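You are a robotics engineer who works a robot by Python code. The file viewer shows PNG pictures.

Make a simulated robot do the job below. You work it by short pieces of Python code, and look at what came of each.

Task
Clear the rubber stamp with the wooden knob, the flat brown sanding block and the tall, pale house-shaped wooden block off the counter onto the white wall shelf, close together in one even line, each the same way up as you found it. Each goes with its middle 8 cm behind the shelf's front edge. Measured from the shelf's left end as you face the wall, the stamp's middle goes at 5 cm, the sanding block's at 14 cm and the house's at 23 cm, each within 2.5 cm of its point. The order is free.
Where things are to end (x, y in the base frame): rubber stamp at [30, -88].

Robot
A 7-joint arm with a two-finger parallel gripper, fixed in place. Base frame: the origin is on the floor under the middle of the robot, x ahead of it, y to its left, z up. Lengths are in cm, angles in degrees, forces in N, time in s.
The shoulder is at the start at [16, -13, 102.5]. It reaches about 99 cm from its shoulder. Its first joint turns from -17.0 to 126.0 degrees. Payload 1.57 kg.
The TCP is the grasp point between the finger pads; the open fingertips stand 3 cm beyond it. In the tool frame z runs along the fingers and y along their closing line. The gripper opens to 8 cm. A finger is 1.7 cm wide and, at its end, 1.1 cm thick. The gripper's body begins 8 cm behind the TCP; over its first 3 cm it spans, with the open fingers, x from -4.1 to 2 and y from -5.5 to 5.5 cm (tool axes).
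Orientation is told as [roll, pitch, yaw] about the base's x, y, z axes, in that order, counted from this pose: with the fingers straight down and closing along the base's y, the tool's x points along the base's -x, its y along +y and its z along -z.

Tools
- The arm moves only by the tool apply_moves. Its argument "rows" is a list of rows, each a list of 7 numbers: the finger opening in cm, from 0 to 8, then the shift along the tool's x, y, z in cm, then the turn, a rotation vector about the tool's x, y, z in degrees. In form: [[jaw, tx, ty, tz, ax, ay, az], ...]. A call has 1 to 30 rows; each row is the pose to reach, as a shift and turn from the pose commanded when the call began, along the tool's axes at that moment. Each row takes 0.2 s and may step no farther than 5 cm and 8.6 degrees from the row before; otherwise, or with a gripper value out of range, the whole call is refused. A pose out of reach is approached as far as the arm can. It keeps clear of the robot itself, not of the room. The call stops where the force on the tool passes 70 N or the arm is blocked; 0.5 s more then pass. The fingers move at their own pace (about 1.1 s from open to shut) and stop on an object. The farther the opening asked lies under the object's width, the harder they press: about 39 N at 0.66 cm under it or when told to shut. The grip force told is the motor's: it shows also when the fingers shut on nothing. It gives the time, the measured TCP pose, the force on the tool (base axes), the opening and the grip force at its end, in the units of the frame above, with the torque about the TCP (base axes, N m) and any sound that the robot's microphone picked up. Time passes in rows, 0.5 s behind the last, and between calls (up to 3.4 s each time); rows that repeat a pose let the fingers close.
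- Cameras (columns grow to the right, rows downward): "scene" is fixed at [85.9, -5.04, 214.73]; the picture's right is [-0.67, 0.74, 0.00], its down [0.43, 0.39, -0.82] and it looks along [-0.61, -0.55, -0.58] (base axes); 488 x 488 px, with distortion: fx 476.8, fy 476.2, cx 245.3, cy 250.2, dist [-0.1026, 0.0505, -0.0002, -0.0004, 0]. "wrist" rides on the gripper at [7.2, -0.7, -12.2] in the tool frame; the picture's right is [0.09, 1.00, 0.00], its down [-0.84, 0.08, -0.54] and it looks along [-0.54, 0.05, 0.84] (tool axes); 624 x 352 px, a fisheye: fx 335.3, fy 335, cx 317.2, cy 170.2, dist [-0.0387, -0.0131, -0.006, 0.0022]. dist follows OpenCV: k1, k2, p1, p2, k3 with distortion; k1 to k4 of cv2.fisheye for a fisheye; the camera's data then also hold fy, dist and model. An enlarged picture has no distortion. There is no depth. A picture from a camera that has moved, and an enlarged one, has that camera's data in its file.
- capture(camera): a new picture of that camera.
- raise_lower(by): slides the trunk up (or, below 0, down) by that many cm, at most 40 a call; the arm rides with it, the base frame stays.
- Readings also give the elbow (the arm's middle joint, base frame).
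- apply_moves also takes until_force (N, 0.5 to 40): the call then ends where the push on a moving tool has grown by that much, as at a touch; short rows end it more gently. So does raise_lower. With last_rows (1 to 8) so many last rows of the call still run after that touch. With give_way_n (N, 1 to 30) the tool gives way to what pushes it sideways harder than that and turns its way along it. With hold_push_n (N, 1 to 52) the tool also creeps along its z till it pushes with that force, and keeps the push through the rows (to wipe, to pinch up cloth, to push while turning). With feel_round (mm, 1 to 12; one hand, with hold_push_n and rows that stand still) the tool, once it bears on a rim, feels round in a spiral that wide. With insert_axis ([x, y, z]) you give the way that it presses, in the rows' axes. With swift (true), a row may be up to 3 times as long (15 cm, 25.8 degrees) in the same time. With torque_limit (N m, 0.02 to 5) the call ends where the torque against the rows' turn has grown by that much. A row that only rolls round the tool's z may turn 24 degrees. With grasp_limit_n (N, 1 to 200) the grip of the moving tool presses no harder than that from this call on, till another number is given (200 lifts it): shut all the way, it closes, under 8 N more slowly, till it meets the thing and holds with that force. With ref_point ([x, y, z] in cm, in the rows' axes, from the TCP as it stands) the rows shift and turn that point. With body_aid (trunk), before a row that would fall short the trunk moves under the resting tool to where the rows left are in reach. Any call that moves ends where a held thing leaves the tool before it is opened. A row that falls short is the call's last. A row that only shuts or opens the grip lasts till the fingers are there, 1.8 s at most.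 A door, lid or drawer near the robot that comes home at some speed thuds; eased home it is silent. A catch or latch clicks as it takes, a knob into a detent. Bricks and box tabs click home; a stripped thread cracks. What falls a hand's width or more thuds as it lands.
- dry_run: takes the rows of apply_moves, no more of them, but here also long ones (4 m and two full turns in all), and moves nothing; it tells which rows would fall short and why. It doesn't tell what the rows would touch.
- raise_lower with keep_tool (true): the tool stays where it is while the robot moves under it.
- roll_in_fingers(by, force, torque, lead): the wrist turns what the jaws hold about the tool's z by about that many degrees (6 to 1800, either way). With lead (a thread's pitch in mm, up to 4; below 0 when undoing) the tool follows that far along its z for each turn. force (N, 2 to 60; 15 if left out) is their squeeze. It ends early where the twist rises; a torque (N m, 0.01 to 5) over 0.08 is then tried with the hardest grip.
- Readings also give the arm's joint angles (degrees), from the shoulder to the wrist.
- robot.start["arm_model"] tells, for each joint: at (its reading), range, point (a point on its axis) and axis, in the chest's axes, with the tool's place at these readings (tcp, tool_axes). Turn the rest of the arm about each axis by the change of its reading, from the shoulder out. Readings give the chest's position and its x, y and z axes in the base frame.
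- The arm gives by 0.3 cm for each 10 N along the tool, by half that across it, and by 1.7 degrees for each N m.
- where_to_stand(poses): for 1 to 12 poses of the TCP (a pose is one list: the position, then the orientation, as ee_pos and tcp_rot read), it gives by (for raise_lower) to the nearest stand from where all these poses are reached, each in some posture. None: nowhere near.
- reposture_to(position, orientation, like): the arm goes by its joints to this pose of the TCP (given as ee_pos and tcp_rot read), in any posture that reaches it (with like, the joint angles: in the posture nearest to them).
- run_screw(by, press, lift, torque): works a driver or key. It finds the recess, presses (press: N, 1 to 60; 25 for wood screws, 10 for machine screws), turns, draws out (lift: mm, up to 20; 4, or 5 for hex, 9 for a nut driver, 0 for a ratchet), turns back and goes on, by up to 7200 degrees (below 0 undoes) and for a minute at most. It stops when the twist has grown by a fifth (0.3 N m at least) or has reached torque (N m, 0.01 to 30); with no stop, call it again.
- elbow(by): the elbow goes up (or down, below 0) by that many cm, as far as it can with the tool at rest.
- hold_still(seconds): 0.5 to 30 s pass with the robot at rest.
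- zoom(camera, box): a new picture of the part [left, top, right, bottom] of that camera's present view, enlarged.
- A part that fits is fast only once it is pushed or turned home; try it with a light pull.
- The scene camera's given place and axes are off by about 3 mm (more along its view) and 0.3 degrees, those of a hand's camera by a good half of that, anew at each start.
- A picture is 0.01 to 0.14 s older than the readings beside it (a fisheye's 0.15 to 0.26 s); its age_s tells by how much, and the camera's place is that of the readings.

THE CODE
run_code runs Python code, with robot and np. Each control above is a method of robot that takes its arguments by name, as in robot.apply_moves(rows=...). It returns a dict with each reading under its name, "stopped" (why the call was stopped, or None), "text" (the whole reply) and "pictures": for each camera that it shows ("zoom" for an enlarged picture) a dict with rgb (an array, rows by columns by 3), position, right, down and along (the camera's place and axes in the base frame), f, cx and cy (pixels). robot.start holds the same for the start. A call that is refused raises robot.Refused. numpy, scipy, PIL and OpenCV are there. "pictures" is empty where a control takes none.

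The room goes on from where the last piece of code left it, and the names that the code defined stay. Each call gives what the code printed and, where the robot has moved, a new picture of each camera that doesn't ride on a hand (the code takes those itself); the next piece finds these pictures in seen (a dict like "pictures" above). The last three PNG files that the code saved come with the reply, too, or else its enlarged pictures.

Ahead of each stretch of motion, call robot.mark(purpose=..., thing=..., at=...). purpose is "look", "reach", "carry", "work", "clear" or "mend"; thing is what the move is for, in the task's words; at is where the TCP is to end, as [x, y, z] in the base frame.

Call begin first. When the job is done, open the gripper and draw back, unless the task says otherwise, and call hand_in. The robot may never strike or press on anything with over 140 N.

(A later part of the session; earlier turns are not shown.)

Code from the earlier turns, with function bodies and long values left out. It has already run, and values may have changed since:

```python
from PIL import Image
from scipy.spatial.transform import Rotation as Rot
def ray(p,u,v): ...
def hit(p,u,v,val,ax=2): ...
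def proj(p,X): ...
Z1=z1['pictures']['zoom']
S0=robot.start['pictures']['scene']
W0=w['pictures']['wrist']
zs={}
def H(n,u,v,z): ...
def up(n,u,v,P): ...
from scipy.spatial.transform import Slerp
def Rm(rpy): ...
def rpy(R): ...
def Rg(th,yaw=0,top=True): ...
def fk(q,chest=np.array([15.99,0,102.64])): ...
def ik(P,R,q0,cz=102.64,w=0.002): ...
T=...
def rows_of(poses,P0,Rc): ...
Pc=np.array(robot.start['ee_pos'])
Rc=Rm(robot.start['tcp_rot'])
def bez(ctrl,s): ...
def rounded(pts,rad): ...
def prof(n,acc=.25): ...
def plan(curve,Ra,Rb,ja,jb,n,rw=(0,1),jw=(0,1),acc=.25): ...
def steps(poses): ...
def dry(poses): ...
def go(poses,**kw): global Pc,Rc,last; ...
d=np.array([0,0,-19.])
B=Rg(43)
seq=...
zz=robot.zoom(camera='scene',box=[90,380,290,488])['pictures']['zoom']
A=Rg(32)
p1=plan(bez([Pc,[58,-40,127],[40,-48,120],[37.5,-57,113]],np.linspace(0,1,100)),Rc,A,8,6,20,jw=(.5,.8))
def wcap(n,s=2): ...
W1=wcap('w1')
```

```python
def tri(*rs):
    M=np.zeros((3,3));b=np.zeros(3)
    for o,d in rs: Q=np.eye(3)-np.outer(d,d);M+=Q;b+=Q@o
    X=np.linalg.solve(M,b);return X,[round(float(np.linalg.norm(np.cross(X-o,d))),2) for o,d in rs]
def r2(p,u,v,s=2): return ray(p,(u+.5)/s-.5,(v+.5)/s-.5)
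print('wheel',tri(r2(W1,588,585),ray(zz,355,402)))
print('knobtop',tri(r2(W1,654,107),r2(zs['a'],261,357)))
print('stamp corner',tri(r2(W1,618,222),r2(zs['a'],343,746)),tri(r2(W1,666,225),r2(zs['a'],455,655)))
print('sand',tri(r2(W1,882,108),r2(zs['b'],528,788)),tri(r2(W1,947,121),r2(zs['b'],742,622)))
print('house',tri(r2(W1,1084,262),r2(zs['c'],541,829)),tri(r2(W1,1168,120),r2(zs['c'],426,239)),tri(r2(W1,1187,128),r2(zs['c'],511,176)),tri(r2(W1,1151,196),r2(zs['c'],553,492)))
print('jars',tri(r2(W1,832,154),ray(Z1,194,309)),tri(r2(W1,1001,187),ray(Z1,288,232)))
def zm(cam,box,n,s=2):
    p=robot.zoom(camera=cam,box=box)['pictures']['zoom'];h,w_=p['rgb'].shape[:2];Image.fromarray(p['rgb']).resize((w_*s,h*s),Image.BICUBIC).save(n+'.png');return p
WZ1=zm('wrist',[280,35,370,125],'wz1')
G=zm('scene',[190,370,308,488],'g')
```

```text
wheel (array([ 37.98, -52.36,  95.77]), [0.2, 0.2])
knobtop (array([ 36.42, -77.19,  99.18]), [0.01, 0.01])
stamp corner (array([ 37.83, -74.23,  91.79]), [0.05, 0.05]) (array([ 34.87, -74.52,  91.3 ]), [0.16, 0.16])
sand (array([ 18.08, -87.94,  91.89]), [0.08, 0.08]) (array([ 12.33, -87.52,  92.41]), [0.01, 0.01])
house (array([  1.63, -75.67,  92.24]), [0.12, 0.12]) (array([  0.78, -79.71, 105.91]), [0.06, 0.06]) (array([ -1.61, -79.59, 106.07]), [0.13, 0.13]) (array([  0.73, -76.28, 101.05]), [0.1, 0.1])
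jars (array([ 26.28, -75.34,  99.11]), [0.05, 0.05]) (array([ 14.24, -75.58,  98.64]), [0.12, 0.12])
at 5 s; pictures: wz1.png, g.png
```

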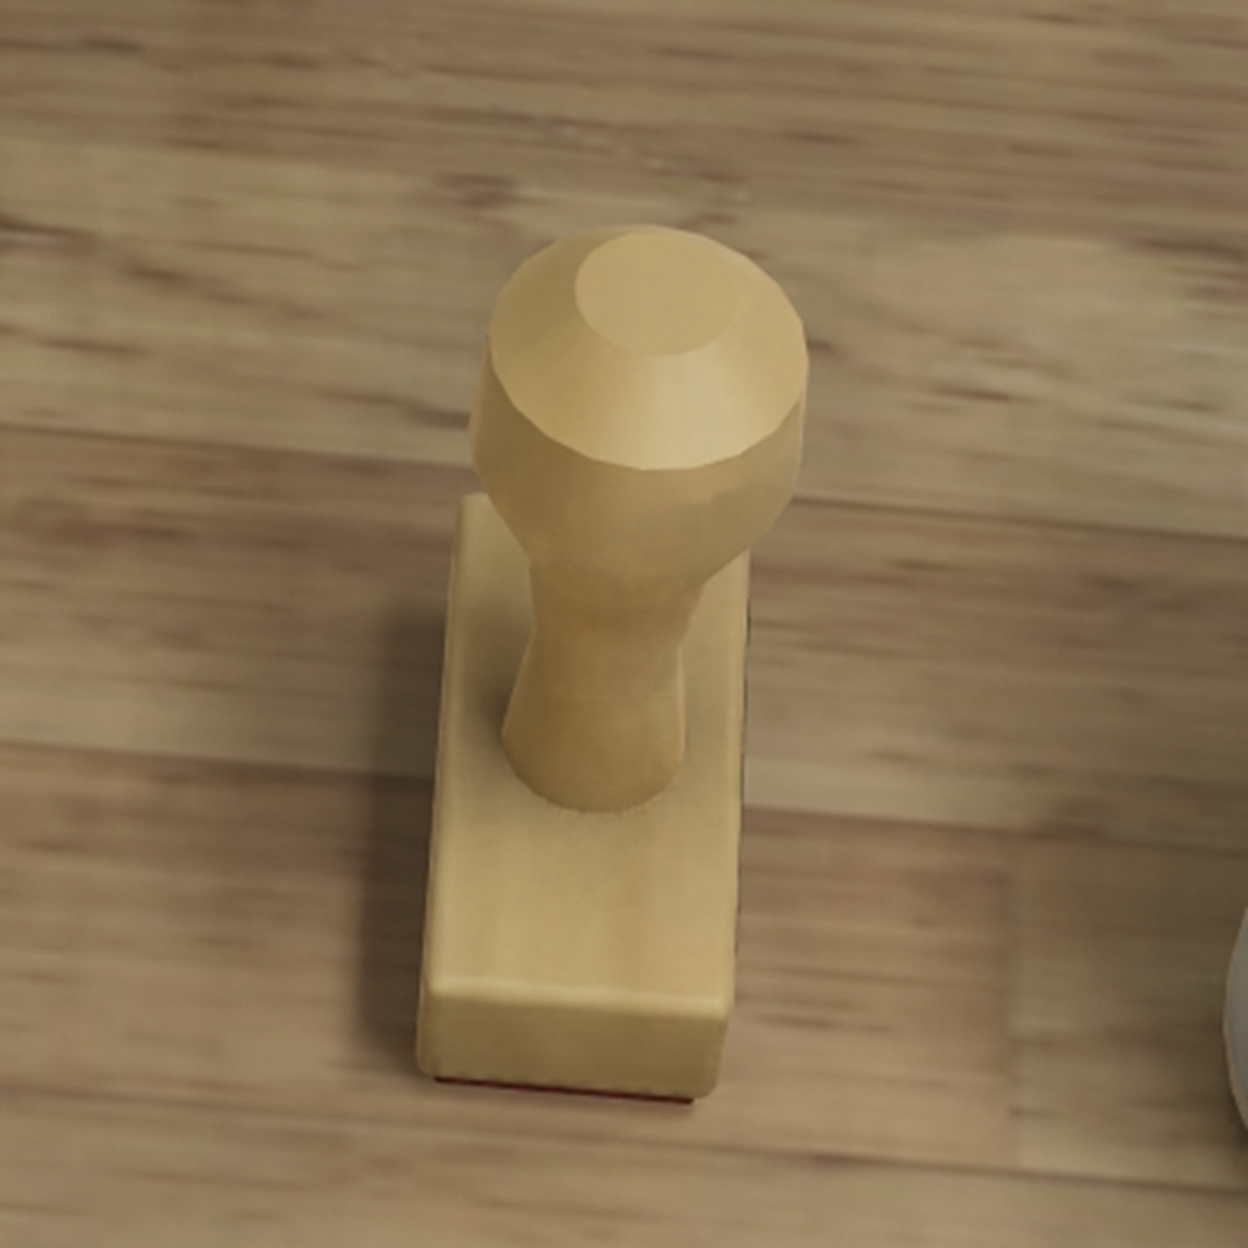

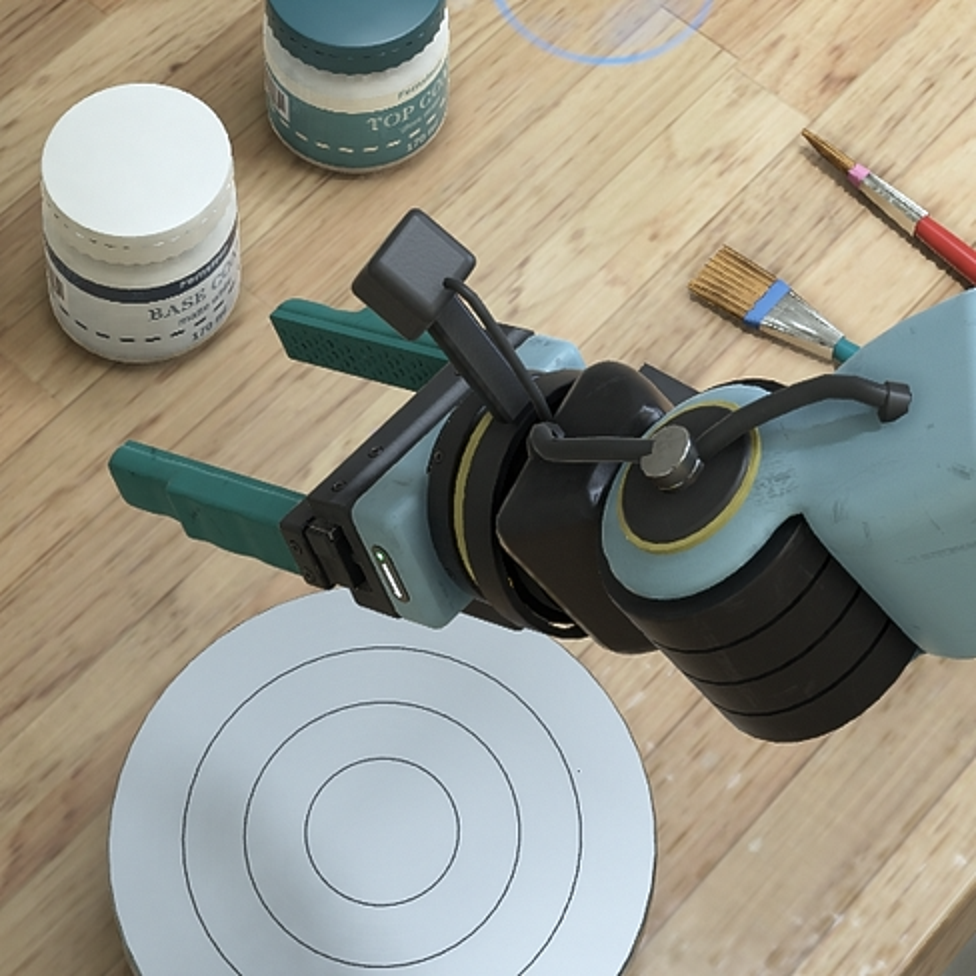

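```python
print('knobtop',tri(r2(WZ1,655,293),r2(zs['a'],261,357)))
print('ring',tri(r2(WZ1,649,348),r2(zs['a'],266,376)))
print('corners',tri(r2(WZ1,436,1081),r2(zs['a'],345,747)),tri(r2(WZ1,428,985),r2(zs['a'],340,702)),tri(r2(WZ1,733,1003),r2(zs['a'],454,600)),tri(r2(WZ1,461,492),r2(zs['a'],124,512)))
Pm=np.array(last['ee_pos']);Rn=Rm(last['tcp_rot'])
from PIL import ImageDraw
im=Image.open('g.png');dr=ImageDraw.Draw(im)
for sy in (1,-1):
    for x in (.85,-.85):
        for y in (3,4.1):
            u,v=(proj(G,Pm+Rn@np.array([x,sy*y,3]))[0]+.5)*2-.5;dr.ellipse([u-2,v-2,u+2,v+2],fill='red');print(x,sy*y,round(u),round(v))
    for x in (2,-4.1):
        for z in (-8,-11):
            u,v=(proj(G,Pm+Rn@np.array([x,sy*5.5,z]))[0]+.5)*2-.5;dr.ellipse([u-2,v-2,u+2,v+2],fill='yellow')
im.crop((60,250,620,720)).resize((1120,940)).save('g2.png')
im=Image.open('w1.png');dr=ImageDraw.Draw(im)
for sy in (1,-1):
    for x in (.85,-.85):
        for y in (3,4.1):
            u,v=(proj(W1,Pm+Rn@np.array([x,sy*y,3]))[0]+.5)*2-.5;dr.ellipse([u-2,v-2,u+2,v+2],fill='red')
im.crop((400,150,900,400)).resize((1000,500)).save('w2.png')
```

```text
knobtop (array([ 36.3 , -77.36,  98.94]), [0.02, 0.02])
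ring (array([ 36.28, -77.32,  98.36]), [0.0, 0.0])
corners (array([ 37.56, -74.55,  91.13]), [0.03, 0.03]) (array([ 37.75, -74.26,  93.06]), [0.06, 0.06]) (array([ 34.85, -74.34,  93.04]), [0.08, 0.08]) (array([ 37.76, -80.39,  92.98]), [0.05, 0.05])
0.85 3 265 317
0.85 4.1 289 296
-0.85 3 287 362
-0.85 4.1 310 340
0.85 -3 129 439
0.85 -4.1 103 462
-0.85 -3 151 484
-0.85 -4.1 125 508
at 5 s; pictures: g2.png, w2.png
```

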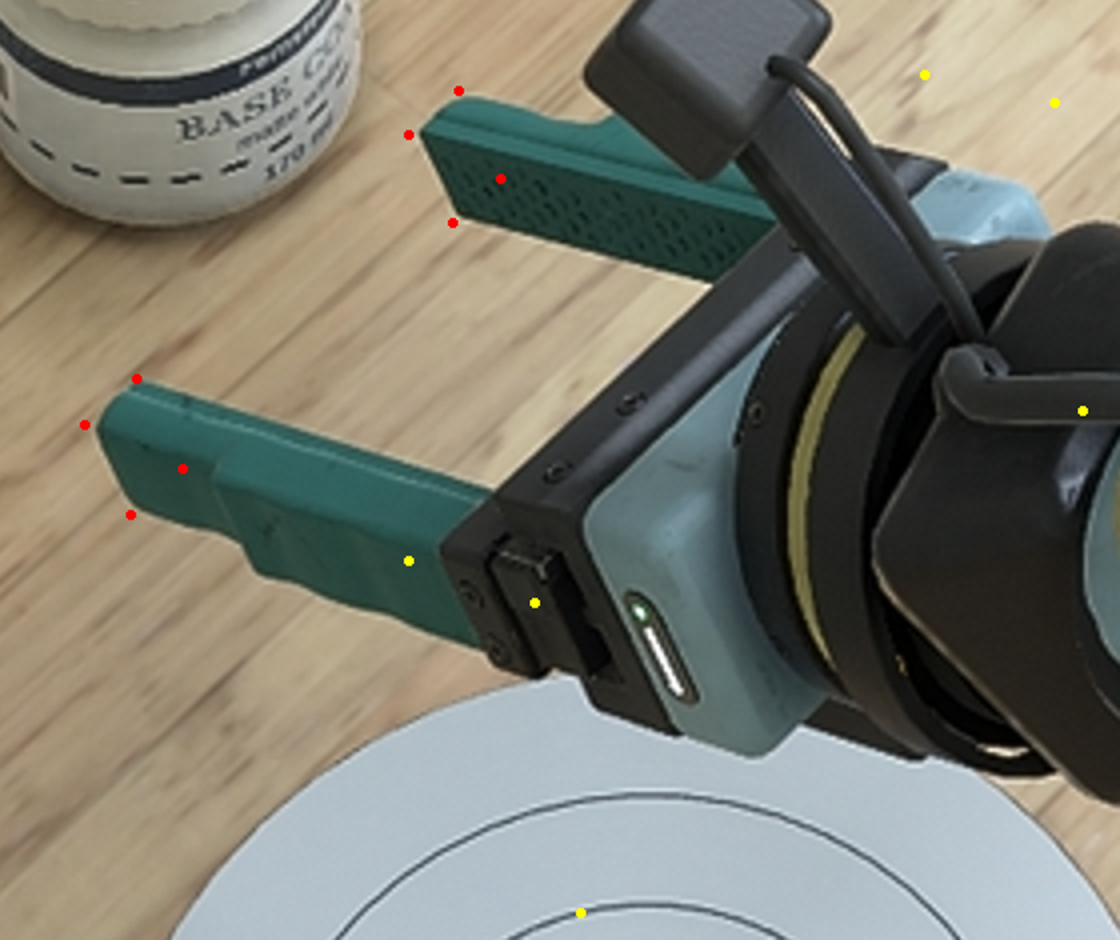

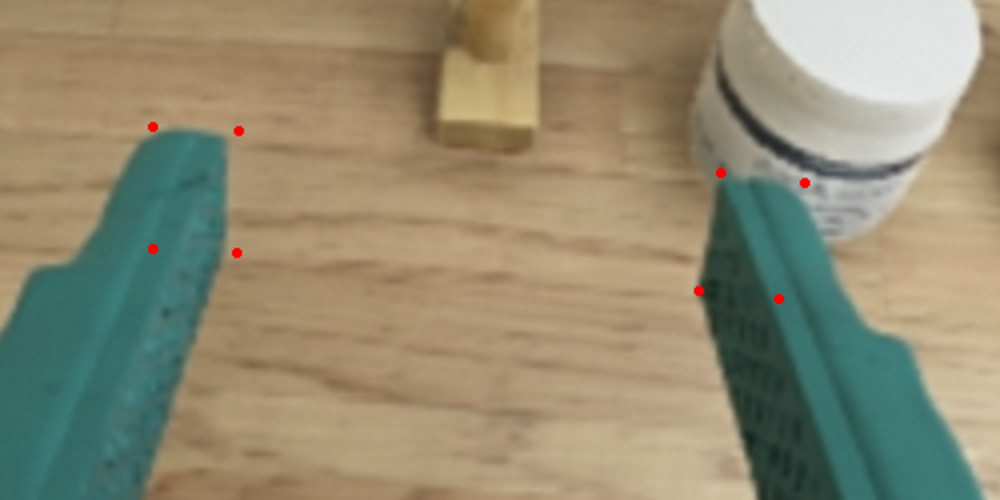

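```python
GS=np.array([36.3,-77.2,97.3])
p=plan(bez([Pc,GS-A[:,2]*10,GS],np.linspace(0,1,60)),Rc,A,6,6,12,acc=.35)
print(steps(p),dry(p))
go(p)
W2=wcap('w1');G=zm('scene',[150,370,240,460],'g')
```

```text
(np.float64(2.8568093370978325), np.float64(8.250115275235926e-15)) every row is in reach
clock: 7.6
ee_pos: [36.37, -77.37, 97.49]
tcp_rot: [0.3, 57.9, 90.1]
wrist_force: [0.1, -0.2, -0.1]
ft_torque: [-0.01, 0.0, -0.02]
width: 5.98
gripper_force: 0.2
joint angles: [53.4, 32.1, -15.8, 110.0, -133.7, 20.8, -24.5]
elbow: [29.75, -33.49, 134.6]
joints allow a turn about the tool's z of: [300.0, -180.0]
trunk travel left (down, up): [-60.0, 19.0]
chest position: [15.97, -0.06, 102.65]
chest axes: [[1.0, 0.0, -0.0004], [0.0, 1.0, 0.0004], [0.0004, -0.0004, 1.0]]
at 8 s; pictures: scene, w1.png, g.png
```

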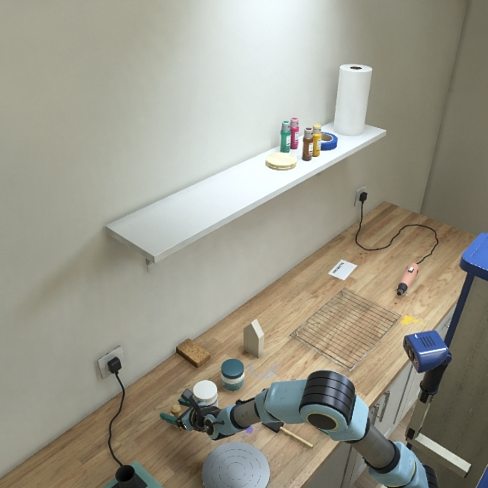

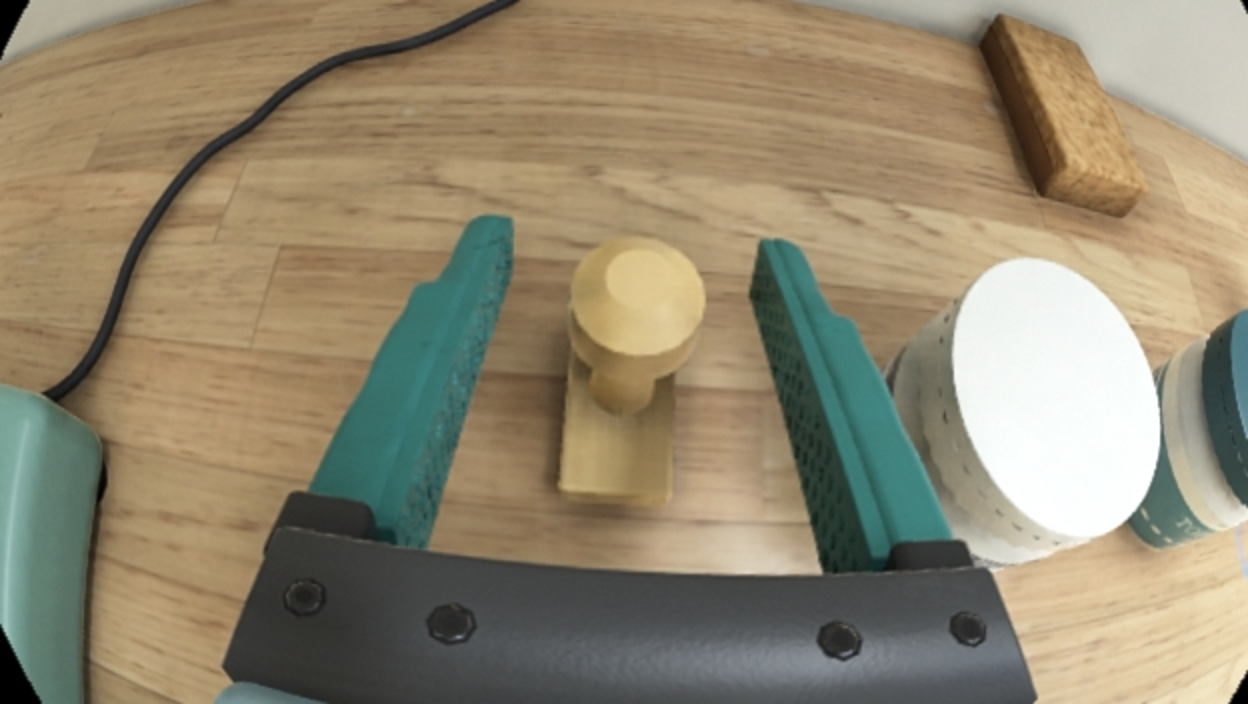

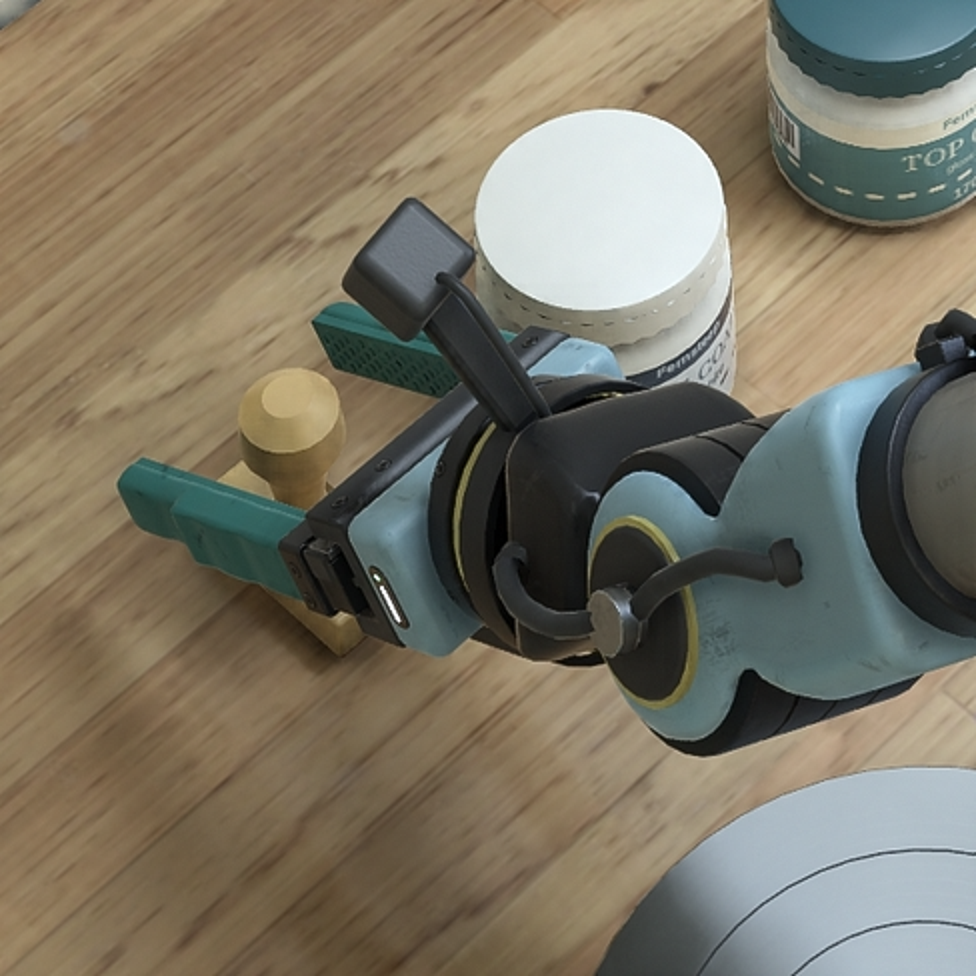

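```python
print('knobtop',tri(r2(WZ1,655,293),r2(W2,639,280)),tri(r2(W2,639,280),r2(zs['a'],261,357)))
print('corner',tri(r2(WZ1,428,985),r2(W2,559,490)),tri(r2(W2,559,490),r2(zs['a'],340,702)))
print('sand',tri(r2(W2,1040,196),r2(zs['b'],528,788)),tri(r2(W2,1122,219),r2(zs['b'],742,622)),tri(r2(W2,1040,196),r2(W1,882,108)),tri(r2(W2,1122,219),r2(W1,947,121)))
WZ2=zm('wrist',[470,0,590,120],'wz2',1)
r=go([(0,Pc,Rc)],grasp_limit_n=20)
zg_stamp=r['ee_pos'][2]
if 2.3<r['width']<3.4:
    robot.mark(purpose='carry',thing='rubber stamp',at=[30,-88,157])
    r=robot.raise_lower(by=19);print(r['text']);Pc=Pc+np.array([0,0,19.])
    W3=wcap('w1')
```

```text
knobtop (array([ 36.26, -77.61,  98.71]), [0.01, 0.01]) (array([ 36.25, -77.49,  98.8 ]), [0.06, 0.06])
corner (array([ 37.72, -74.58,  92.7 ]), [0.01, 0.01]) (array([ 37.66, -74.53,  92.62]), [0.09, 0.09])
sand (array([ 18.24, -87.97,  91.97]), [0.09, 0.09]) (array([ 11.77, -88.36,  91.42]), [0.15, 0.15]) (array([ 17.65, -88.61,  91.36]), [0.03, 0.03]) (array([ 11.44, -88.76,  91.24]), [0.04, 0.04])
clock: 9.6
ee_pos: [36.35, -77.33, 97.49]
tcp_rot: [0.1, 58.0, 90.0]
wrist_force: [-0.6, 0.1, 0.9]
mean force: [0.25, 0.0, 0.03]
ft_torque: [0.06, 0.0, 0.05]
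width: 2.83
gripper_force: 18.8
joint angles: [53.6, 32.0, -15.5, 110.2, -134.1, 21.0, -24.2]
elbow: [29.68, -33.39, 134.67]
joints allow a turn about the tool's z of: [300.0, -180.0]
trunk travel left (down, up): [-60.0, 19.0]
chest position: [15.97, -0.06, 102.65]
chest axes: [[1.0, 0.0, -0.0004], [0.0, 1.0, 0.0004], [0.0004, -0.0004, 1.0]]
clock: 12.4
ee_pos: [36.35, -77.4, 116.42]
tcp_rot: [0.1, 58.0, 90.0]
wrist_force: [0.1, -0.4, -0.2]
ft_torque: [0.03, 0.0, -0.01]
width: 2.83
gripper_force: 18.7
joint angles: [52.8, 32.2, -16.5, 110.2, -134.9, 20.7, -23.0]
elbow: [30.04, -33.38, 153.84]
trunk travel left (down, up): [-79.0, 0.0]
chest position: [15.97, -0.06, 121.36]
chest axes: [[1.0, 0.0, -0.0004], [0.0, 1.0, 0.0004], [0.0004, -0.0004, 1.0]]
at 12 s; pictures: scene, wz2.png, w1.png
```

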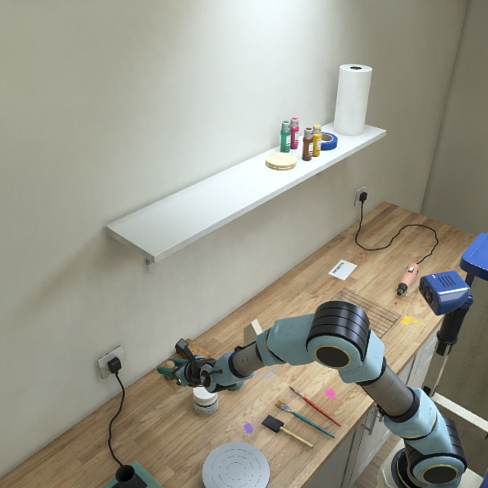

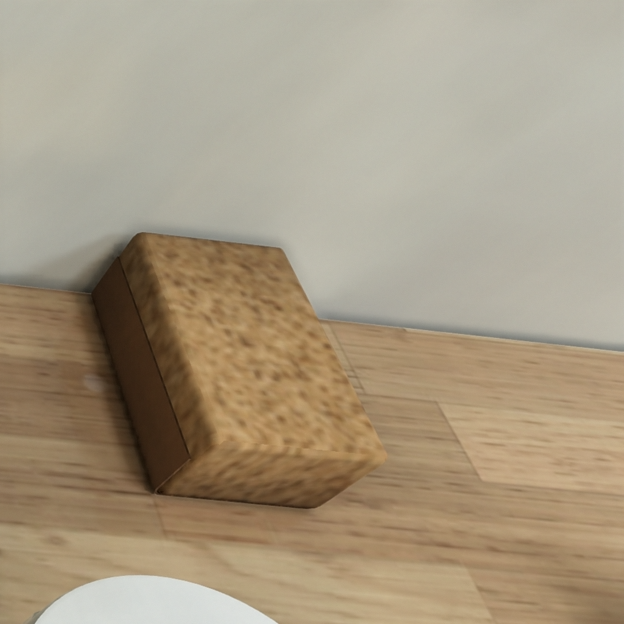

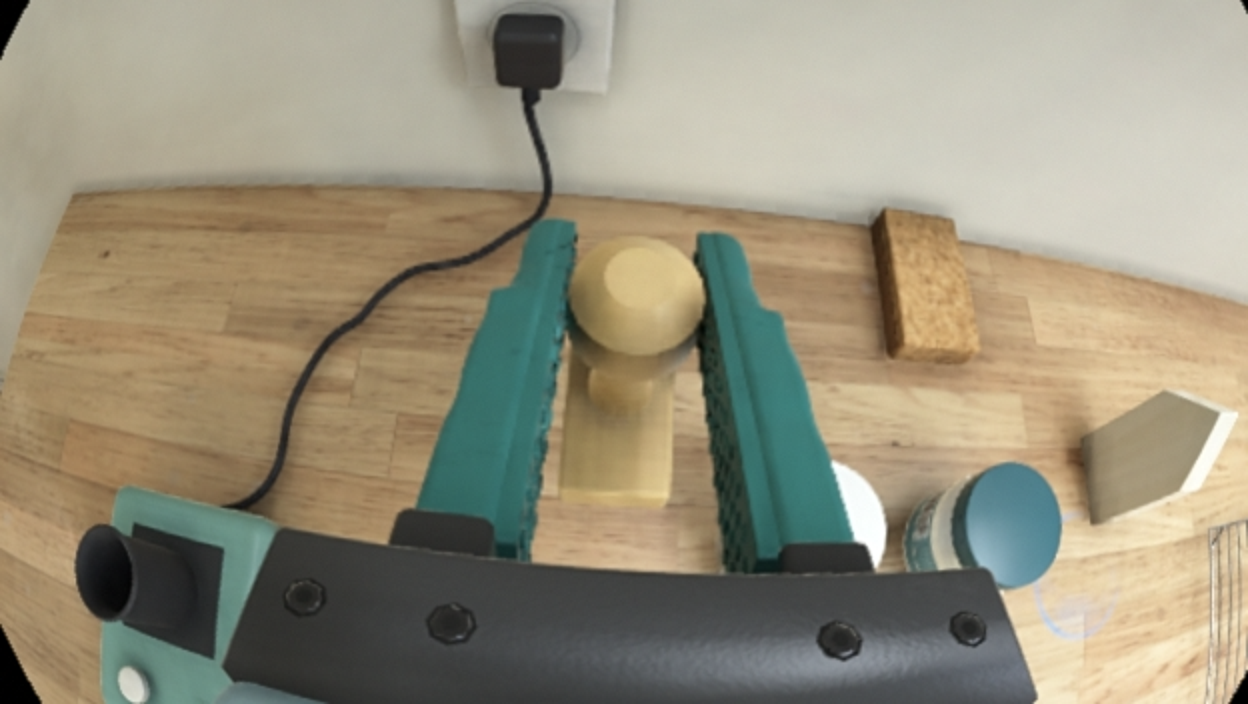

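```python
WZ3=zm('wrist',[415,95,510,190],'wz3',1)
WZ3h=zm('wrist',[524,180,624,280],'wz3h',1)
cv=rounded([Pc,[33,-69,140],[30.5,-69,163],[30,-87.8,159.3]],[12,11])
p=plan(cv,Rc,A,0,0,24)
print(steps(p),dry(p));print(np.array([q[1] for q in p]))
```

```text
(np.float64(3.16831463749774), np.float64(8.250115275235926e-15)) every row is in reach
[[ 36.25 -77.07 116.69]
 [ 36.09 -76.67 117.82]
 [ 35.84 -76.05 119.63]
 [ 35.51 -75.23 121.99]
 [ 35.13 -74.28 124.73]
 [ 34.72 -73.27 127.67]
 [ 34.3  -72.26 130.65]
 [ 33.9  -71.38 133.67]
 [ 33.5  -70.63 136.72]
 [ 33.11 -70.02 139.8 ]
 [ 32.73 -69.55 142.91]
 [ 32.36 -69.22 146.04]
 [ 32.01 -69.04 149.18]
 [ 31.66 -69.01 152.33]
 [ 31.3  -69.33 155.46]
 [ 30.93 -70.48 158.37]
 [ 30.6  -72.8  160.44]
 [ 30.37 -75.85 161.2 ]
 [ 30.24 -78.97 161.02]
 [ 30.16 -81.85 160.47]
 [ 30.09 -84.31 159.99]
 [ 30.04 -86.21 159.61]
 [ 30.01 -87.39 159.38]
 [ 30.   -87.8  159.3 ]]
at 12 s; pictures: scene, wz3.png, wz3h.png
```

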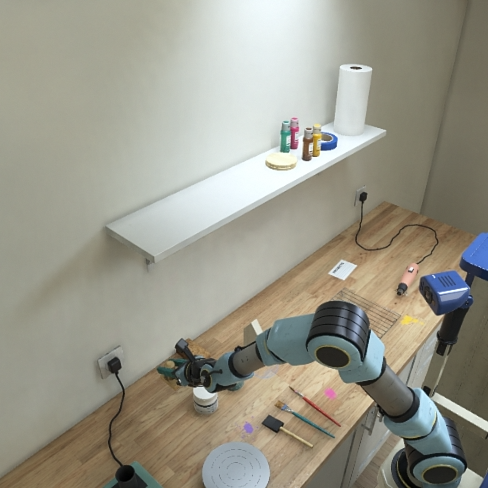

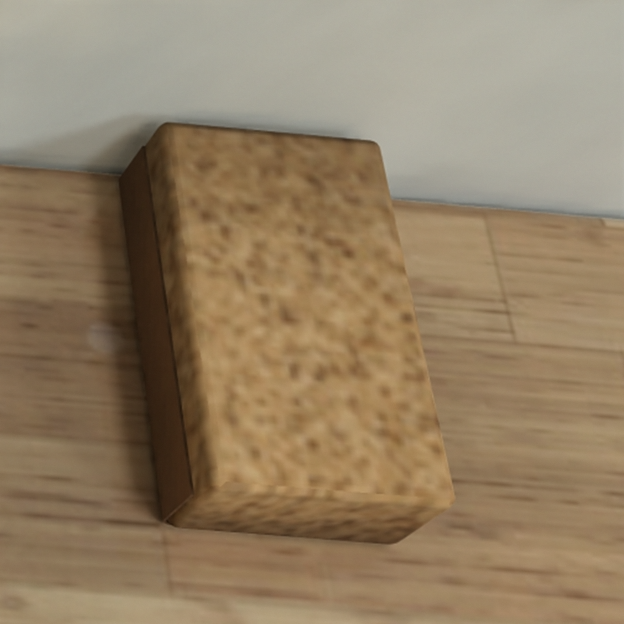

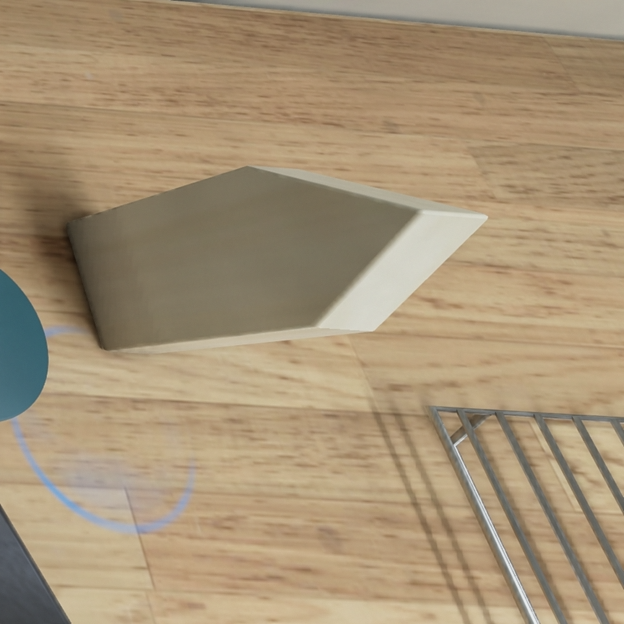

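```python
go(p)
W4=wcap('w1');G=zm('scene',[95,180,215,300],'g')
```

```text
clock: 18.0
ee_pos: [29.99, -87.85, 159.58]
tcp_rot: [0.1, 58.0, 90.0]
wrist_force: [0.7, 0.2, -0.8]
ft_torque: [-0.03, 0.0, 0.01]
width: 2.83
gripper_force: 18.7
joint angles: [70.7, 39.5, -23.1, 21.5, 7.2, 62.8, -170.4]
elbow: [24.15, -40.18, 150.43]
joints allow a turn about the tool's z of: [350.0, 0.0]
trunk travel left (down, up): [-79.0, 0.0]
chest position: [15.97, -0.08, 121.38]
chest axes: [[1.0, -0.0001, -0.0003], [0.0001, 1.0, 0.0006], [0.0003, -0.0006, 1.0]]
at 18 s; pictures: scene, w1.png, g.png
```

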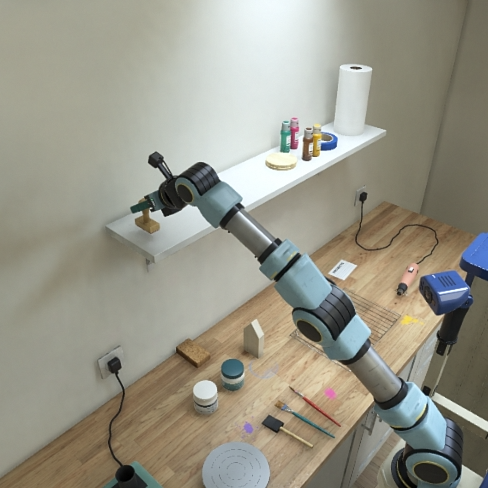

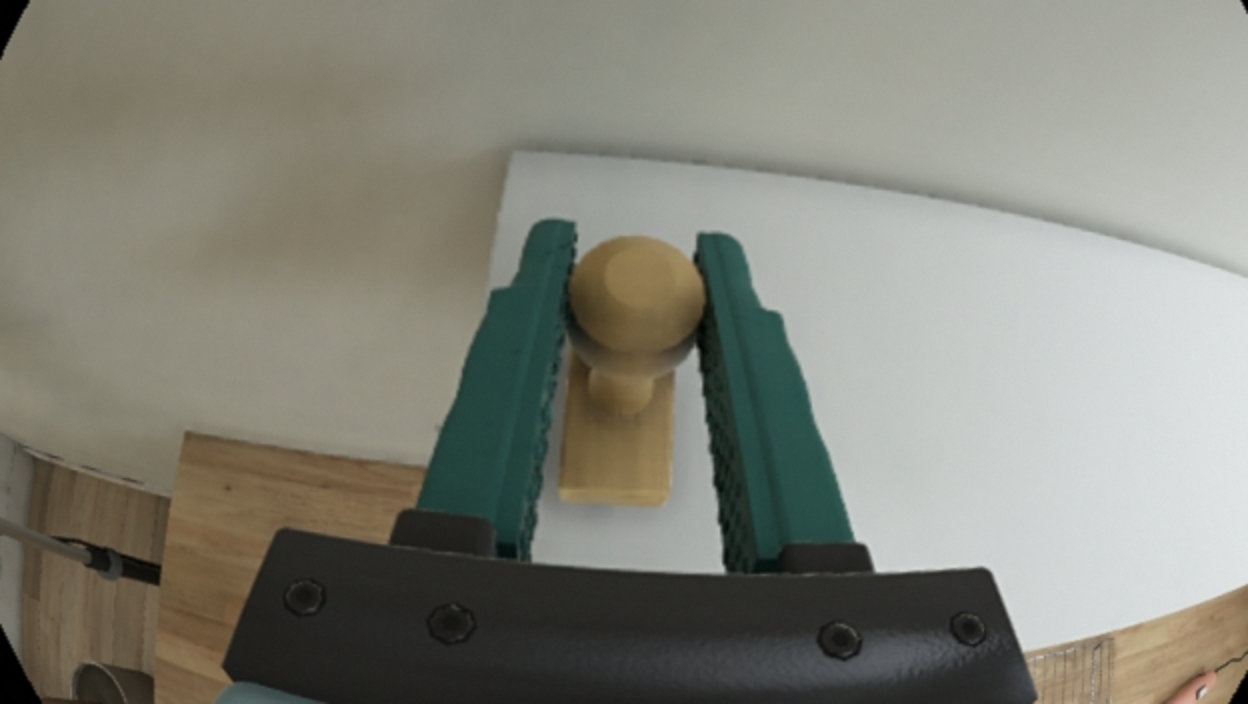

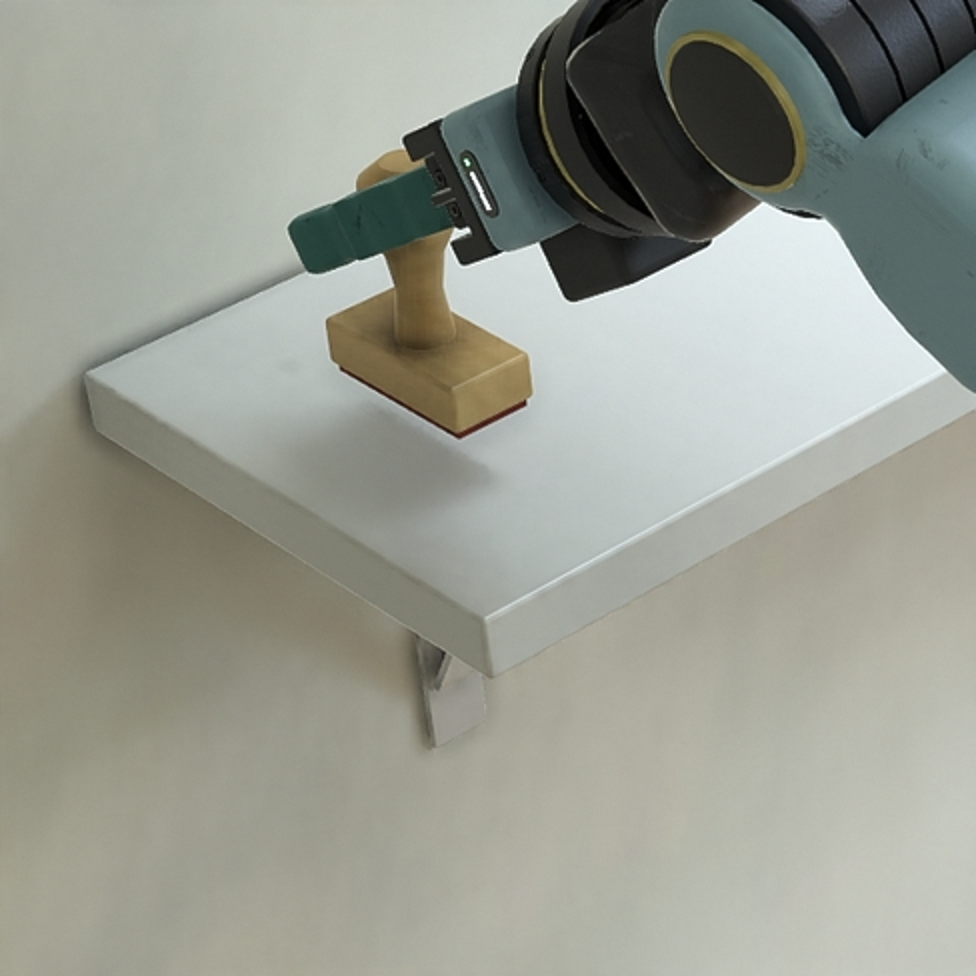

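```python
G4=G
print('backcorner',tri(r2(W4,512,151),r2(G,85,373)))
for z in (150.5,151,151.5):
    f=lambda p,u,v: (lambda o,d:o+d*(z-o[2])/d[2])(*r2(p,u,v))
    print(z,f(G,485,618),f(G,940,378),'wrist front',f(W4,1035,651),f(W4,1240,588),'left',f(W4,490,280),'back',f(W4,512,151),f(W4,1000,211))
Pm=np.array(last['ee_pos']);Rn=Rm(last['tcp_rot'])
for hw in (1,1.5,2,2.5,3):
    print(hw,[Rn.T@((lambda o,d:o+d*(Pm[0]+hw-o[0])/d[0])(*r2(G,u,v))-Pm) for u,v in ((570,302),(640,280),(712,243),(540,245))])
for hw in (4.5,4.8,5.1):
    print(hw,[Rn.T@((lambda o,d:o+d*(Pm[0]+hw-o[0])/d[0])(*r2(G,u,v))-Pm) for u,v in ((403,138),(463,266),(505,251))])
print('thick',tri(r2(G,494,680),(hit(G,242,309,151),np.array([0,0,1.]))))
GB=zm('scene',[140,190,200,250],'gb')
```

```text
backcorner (array([ 34.86, -99.33, 151.15]), [0.2, 0.2])
150.5 [ 34.27 -80.27 150.5 ] [ 16.5  -79.82 150.5 ] wrist front [ 13.41 -79.72 150.5 ] [ -3.74 -79.68 150.5 ] left [ 34.99 -93.68 150.5 ] back [  35.1  -100.13  150.5 ] [  11.84 -100.15  150.5 ]
151 [ 34.67 -79.69 151.  ] [ 17.04 -79.24 151.  ] wrist front [ 13.81 -79.75 151.  ] [ -2.95 -79.72 151.  ] left [ 34.89 -93.4  151.  ] back [ 34.99 -99.7  151.  ] [ 12.27 -99.71 151.  ]
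151.5 [ 35.07 -79.1  151.5 ] [ 17.58 -78.66 151.5 ] wrist front [ 14.21 -79.79 151.5 ] [ -2.15 -79.75 151.5 ] left [ 34.79 -93.12 151.5 ] back [ 34.89 -99.26 151.5 ] [ 12.7  -99.28 151.5 ]
1 [array([-4.25, -0.99, -7.81]), array([ -4.26,  -0.98, -11.57]), array([ -3.91,  -0.97, -15.51]), array([-2.5 , -0.99, -7.65])]
1.5 [array([-4.18, -1.48, -8.64]), array([ -4.19,  -1.48, -12.37]), array([ -3.85,  -1.47, -16.28]), array([-2.45, -1.49, -8.48])]
2 [array([-4.12, -1.98, -9.48]), array([ -4.13,  -1.98, -13.17]), array([ -3.79,  -1.97, -17.04]), array([-2.41, -1.98, -9.32])]
2.5 [array([ -4.05,  -2.48, -10.32]), array([ -4.06,  -2.48, -13.97]), array([ -3.73,  -2.47, -17.81]), array([ -2.36,  -2.48, -10.16])]
3 [array([ -3.99,  -2.98, -11.15]), array([ -4.  ,  -2.97, -14.77]), array([ -3.67,  -2.97, -18.57]), array([ -2.31,  -2.98, -10.99])]
4.5 [array([ 1.67, -4.48, -9.49]), array([-2.02, -4.48, -9.47]), array([ -2.01,  -4.48, -11.78])]
4.8 [array([  1.68,  -4.78, -10.02]), array([ -1.99,  -4.78, -10.  ]), array([ -1.98,  -4.78, -12.29])]
5.1 [array([  1.68,  -5.08, -10.54]), array([ -1.96,  -5.08, -10.52]), array([ -1.95,  -5.08, -12.8 ])]
thick (array([ 34.68, -79.67, 148.81]), [0.02, 0.02])
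at 18 s; pictures: gb.png
```

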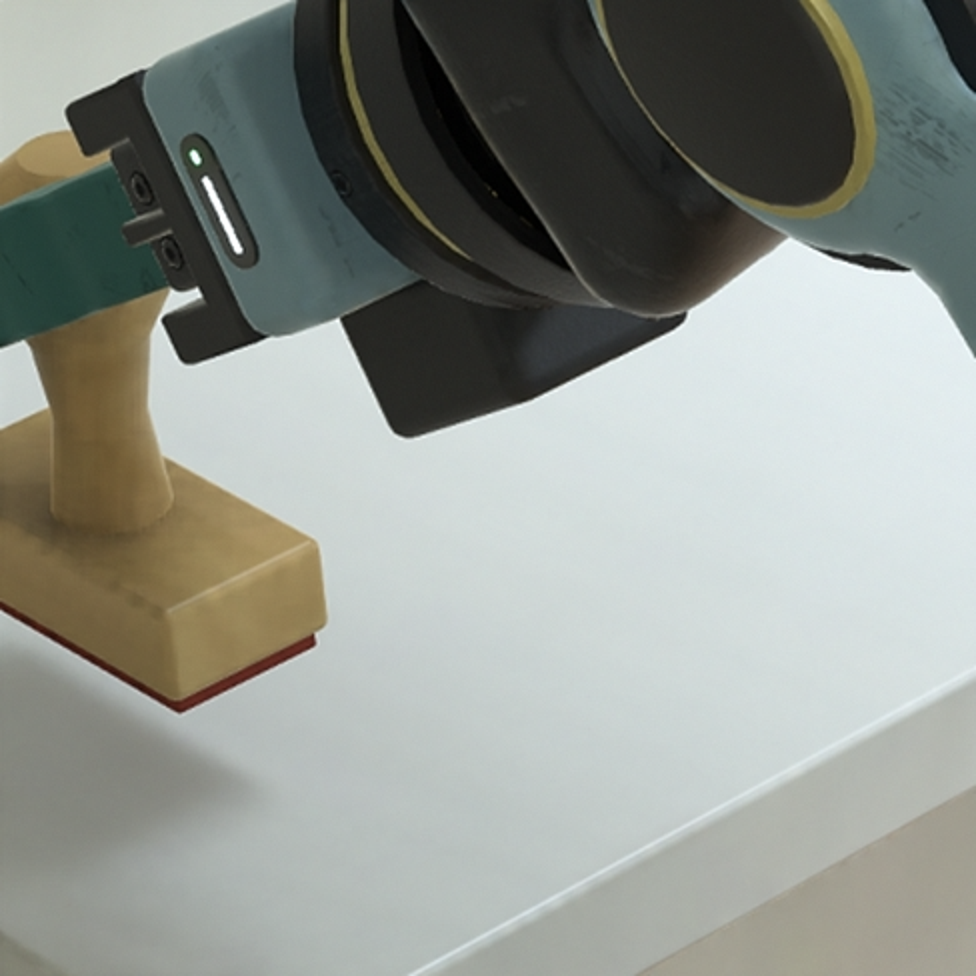

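```python
def line(to,n,j):
    return [(j,Pc+(np.array(to)-Pc)*(i+1)/n,Rc) for i in range(n)]
p=[(0,np.array([29.95,-87.7,z]),A) for z in (158.85,158.4,158.0,157.7,157.45,157.25,157.05,156.85,156.65)]
go(p,until_force=3)
W5=wcap('w1');G=zm('scene',[95,180,215,300],'g')
```

```text
clock: 20.3
ee_pos: [30.06, -87.66, 157.6]
tcp_rot: [0.1, 58.0, 90.0]
wrist_force: [0.1, 0.8, 0.8]
ft_torque: [-0.05, -0.02, 0.01]
width: 2.83
gripper_force: 18.9
joint angles: [67.0, 34.2, -23.9, 35.9, 5.4, 54.1, -170.4]
elbow: [24.77, -36.89, 152.82]
joints allow a turn about the tool's z of: [360.0, 0.0]
trunk travel left (down, up): [-79.1, -0.1]
chest position: [15.97, -0.07, 121.38]
chest axes: [[1.0, 0.0, -0.0003], [0.0, 1.0, 0.0005], [0.0003, -0.0005, 1.0]]
stopped in row 9: the force on the tool changed by as much as was asked; the commanded pose now lies on the row's line, as far along as the tool got
at 20 s; pictures: scene, w1.png, g.png
```

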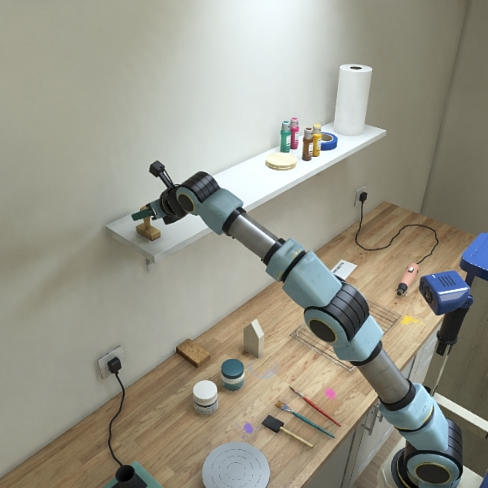

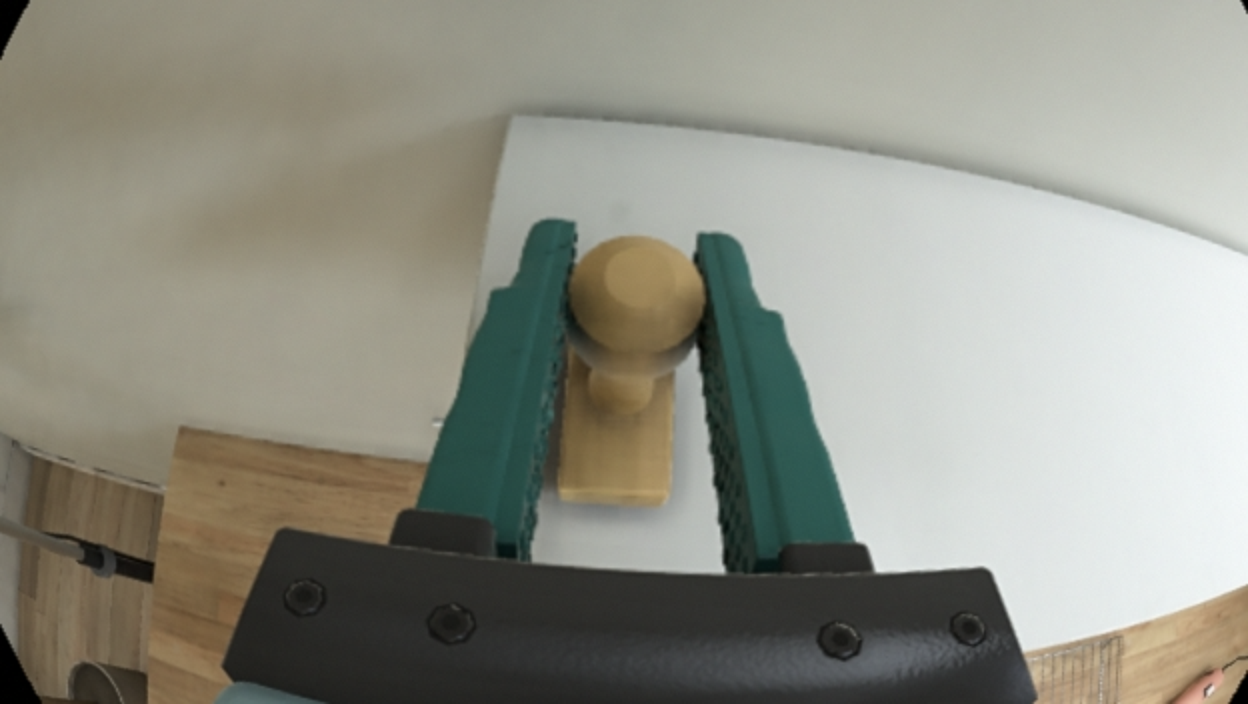

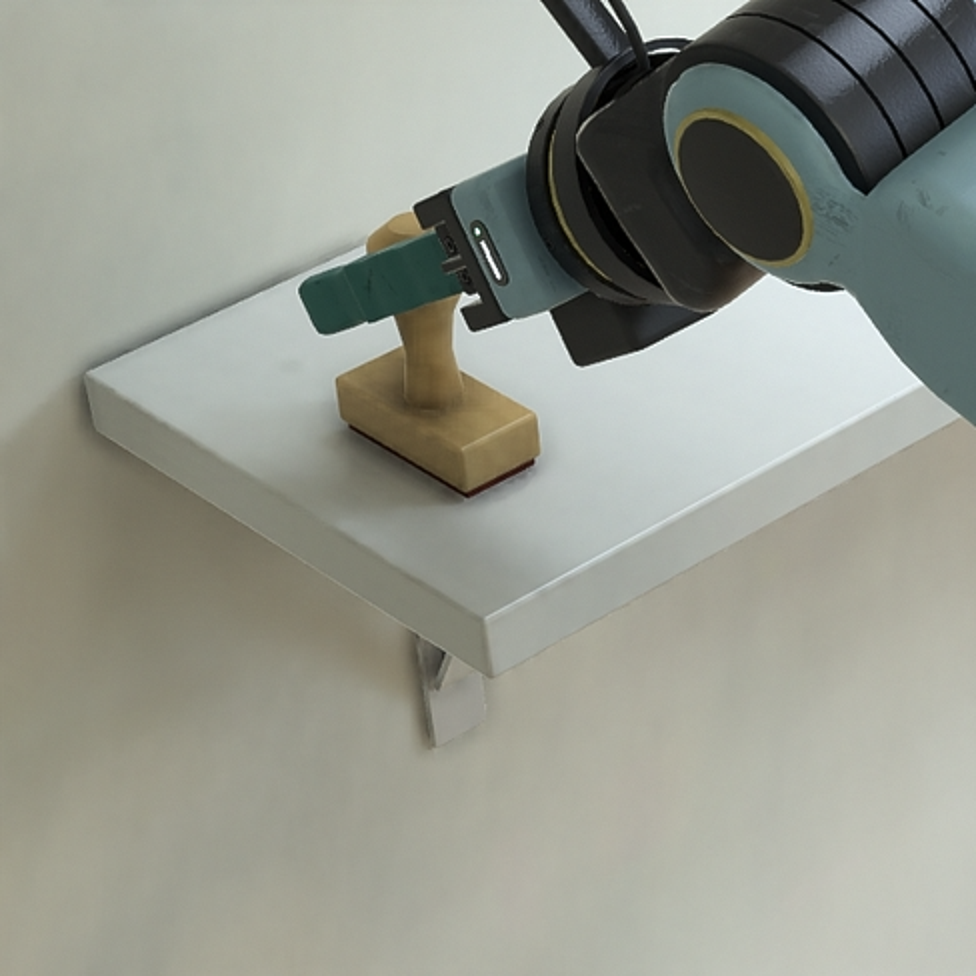

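```python
print('near-left bottom',tri(ray(WZ2,154,493),ray(WZ3,164,523),r2(zs['b'],524,785)))
print('paper top near',tri(ray(WZ2,190,458),ray(WZ3,192,491),r2(zs['b'],520,729)))
print('paper top far',tri(ray(WZ2,119,257),ray(WZ3,145,146),r2(zs['b'],185,475)))
print('top near-right',tri(ray(WZ2,389,457),ray(WZ3,455,500),r2(zs['b'],738,541)))
print('top far-right',tri(ray(WZ2,283,247),ray(WZ3,380,141),r2(zs['b'],388,288)))
print('top far-left',tri(ray(WZ2,140,231),ray(WZ3,164,121),r2(zs['b'],180,440)))
print('bottom near-right',tri(ray(WZ2,316,508),ray(WZ3,396,544),r2(zs['b'],741,622)))
print('teal',tri(r2(W3,1013,526),r2(W1,1001,187),ray(Z1,288,232)))
f=lambda p,u,v,z: (lambda o,d:o+d*(z-o[2])/d[2])(*r2(p,u,v))
print([f(W3,u,v,98.1) for u,v in ((1012,463),(1062,522),(1012,588),(966,525))])
print('house ridge',tri(ray(WZ3h,419,209),r2(zs['c'],426,239),r2(W1,1168,120)),tri(ray(WZ3h,488,215),r2(zs['c'],511,176),r2(W1,1187,128)))
print('eaves',tri(ray(WZ3h,317,327),r2(zs['c'],553,492)),tri(ray(WZ3h,374,331),r2(zs['c'],632,428)),tri(ray(WZ3h,247,166),r2(zs['c'],301,334)))
q=np.array(last['joint angles']);print(fk(q,np.array(last['chest position']))[0])
sh=np.array([15.92,-13.08,121.43])
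print('reach at hover',np.linalg.norm(np.array([29.99,-87.85,159.58])-A[:,2]*22.5-sh))
for th in (40,42,44,46):
  for ty in (-91.5,-92.3,-93):
    t=np.radians(th);tz=91+.45+3*np.sin(t)+.85*np.cos(t)
    dy=-79.6-ty;dz=98.1-tz
    PS=np.array([20.9,-87.75+(ty+94.1),tz+60])
    print(th,ty,round(tz,2),'jar x',round(-dy*np.sin(t)+dz*np.cos(t),2),'along',round(dy*np.cos(t)+dz*np.sin(t),1),'reach',round(np.linalg.norm(PS+[0,0,1.2]-Rg(th)[:,2]*22.5-sh),2))
```

```text
near-left bottom (array([ 17.63, -88.69,  91.17]), [0.06, 0.11, 0.15])
paper top near (array([ 17.64, -88.75,  92.89]), [0.07, 0.12, 0.19])
paper top far (array([ 17.77, -98.98,  93.16]), [0.03, 0.18, 0.17])
top near-right (array([ 11.64, -88.48,  93.96]), [0.14, 0.16, 0.28])
top far-right (array([ 11.82, -98.97,  94.26]), [0.07, 0.19, 0.15])
top far-left (array([ 17.74, -98.97,  94.24]), [0.02, 0.2, 0.2])
bottom near-right (array([ 11.6 , -88.49,  91.33]), [0.11, 0.12, 0.19])
teal (array([ 14.03, -75.79,  98.39]), [0.05, 0.13, 0.12])
[array([ 13.38, -79.53,  98.1 ]), array([  9.8 , -75.85,  98.1 ]), array([ 14.06, -72.34,  98.1 ]), array([ 17.07, -76.08,  98.1 ])]
house ridge (array([  0.64, -79.84, 105.83]), [0.08, 0.11, 0.04]) (array([ -1.74, -79.72, 106.01]), [0.1, 0.17, 0.11])
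eaves (array([  0.58, -76.3 , 101.01]), [0.1, 0.1]) (array([ -1.86, -76.27, 101.03]), [0.1, 0.1]) (array([  0.79, -83.11, 101.15]), [0.13, 0.13])
[ 29.85 -87.72 157.53]
reach at hover 76.20068352803429
40 -91.5 94.03 jar x -4.53 along 11.7 reach 73.22
40 -92.3 94.03 jar x -5.05 along 12.3 reach 73.82
40 -93 94.03 jar x -5.5 along 12.9 reach 74.35
42 -91.5 94.09 jar x -4.98 along 11.5 reach 74.03
42 -92.3 94.09 jar x -5.52 along 12.1 reach 74.63
42 -93 94.09 jar x -5.99 along 12.6 reach 75.16
44 -91.5 94.15 jar x -5.42 along 11.3 reach 74.85
44 -92.3 94.15 jar x -5.98 along 11.9 reach 75.45
44 -93 94.15 jar x -6.46 along 12.4 reach 75.98
46 -91.5 94.2 jar x -5.85 along 11.1 reach 75.67
46 -92.3 94.2 jar x -6.43 along 11.6 reach 76.27
46 -93 94.2 jar x -6.93 along 12.1 reach 76.79
at 20 s; pictures: none, as the robot has not moved
```

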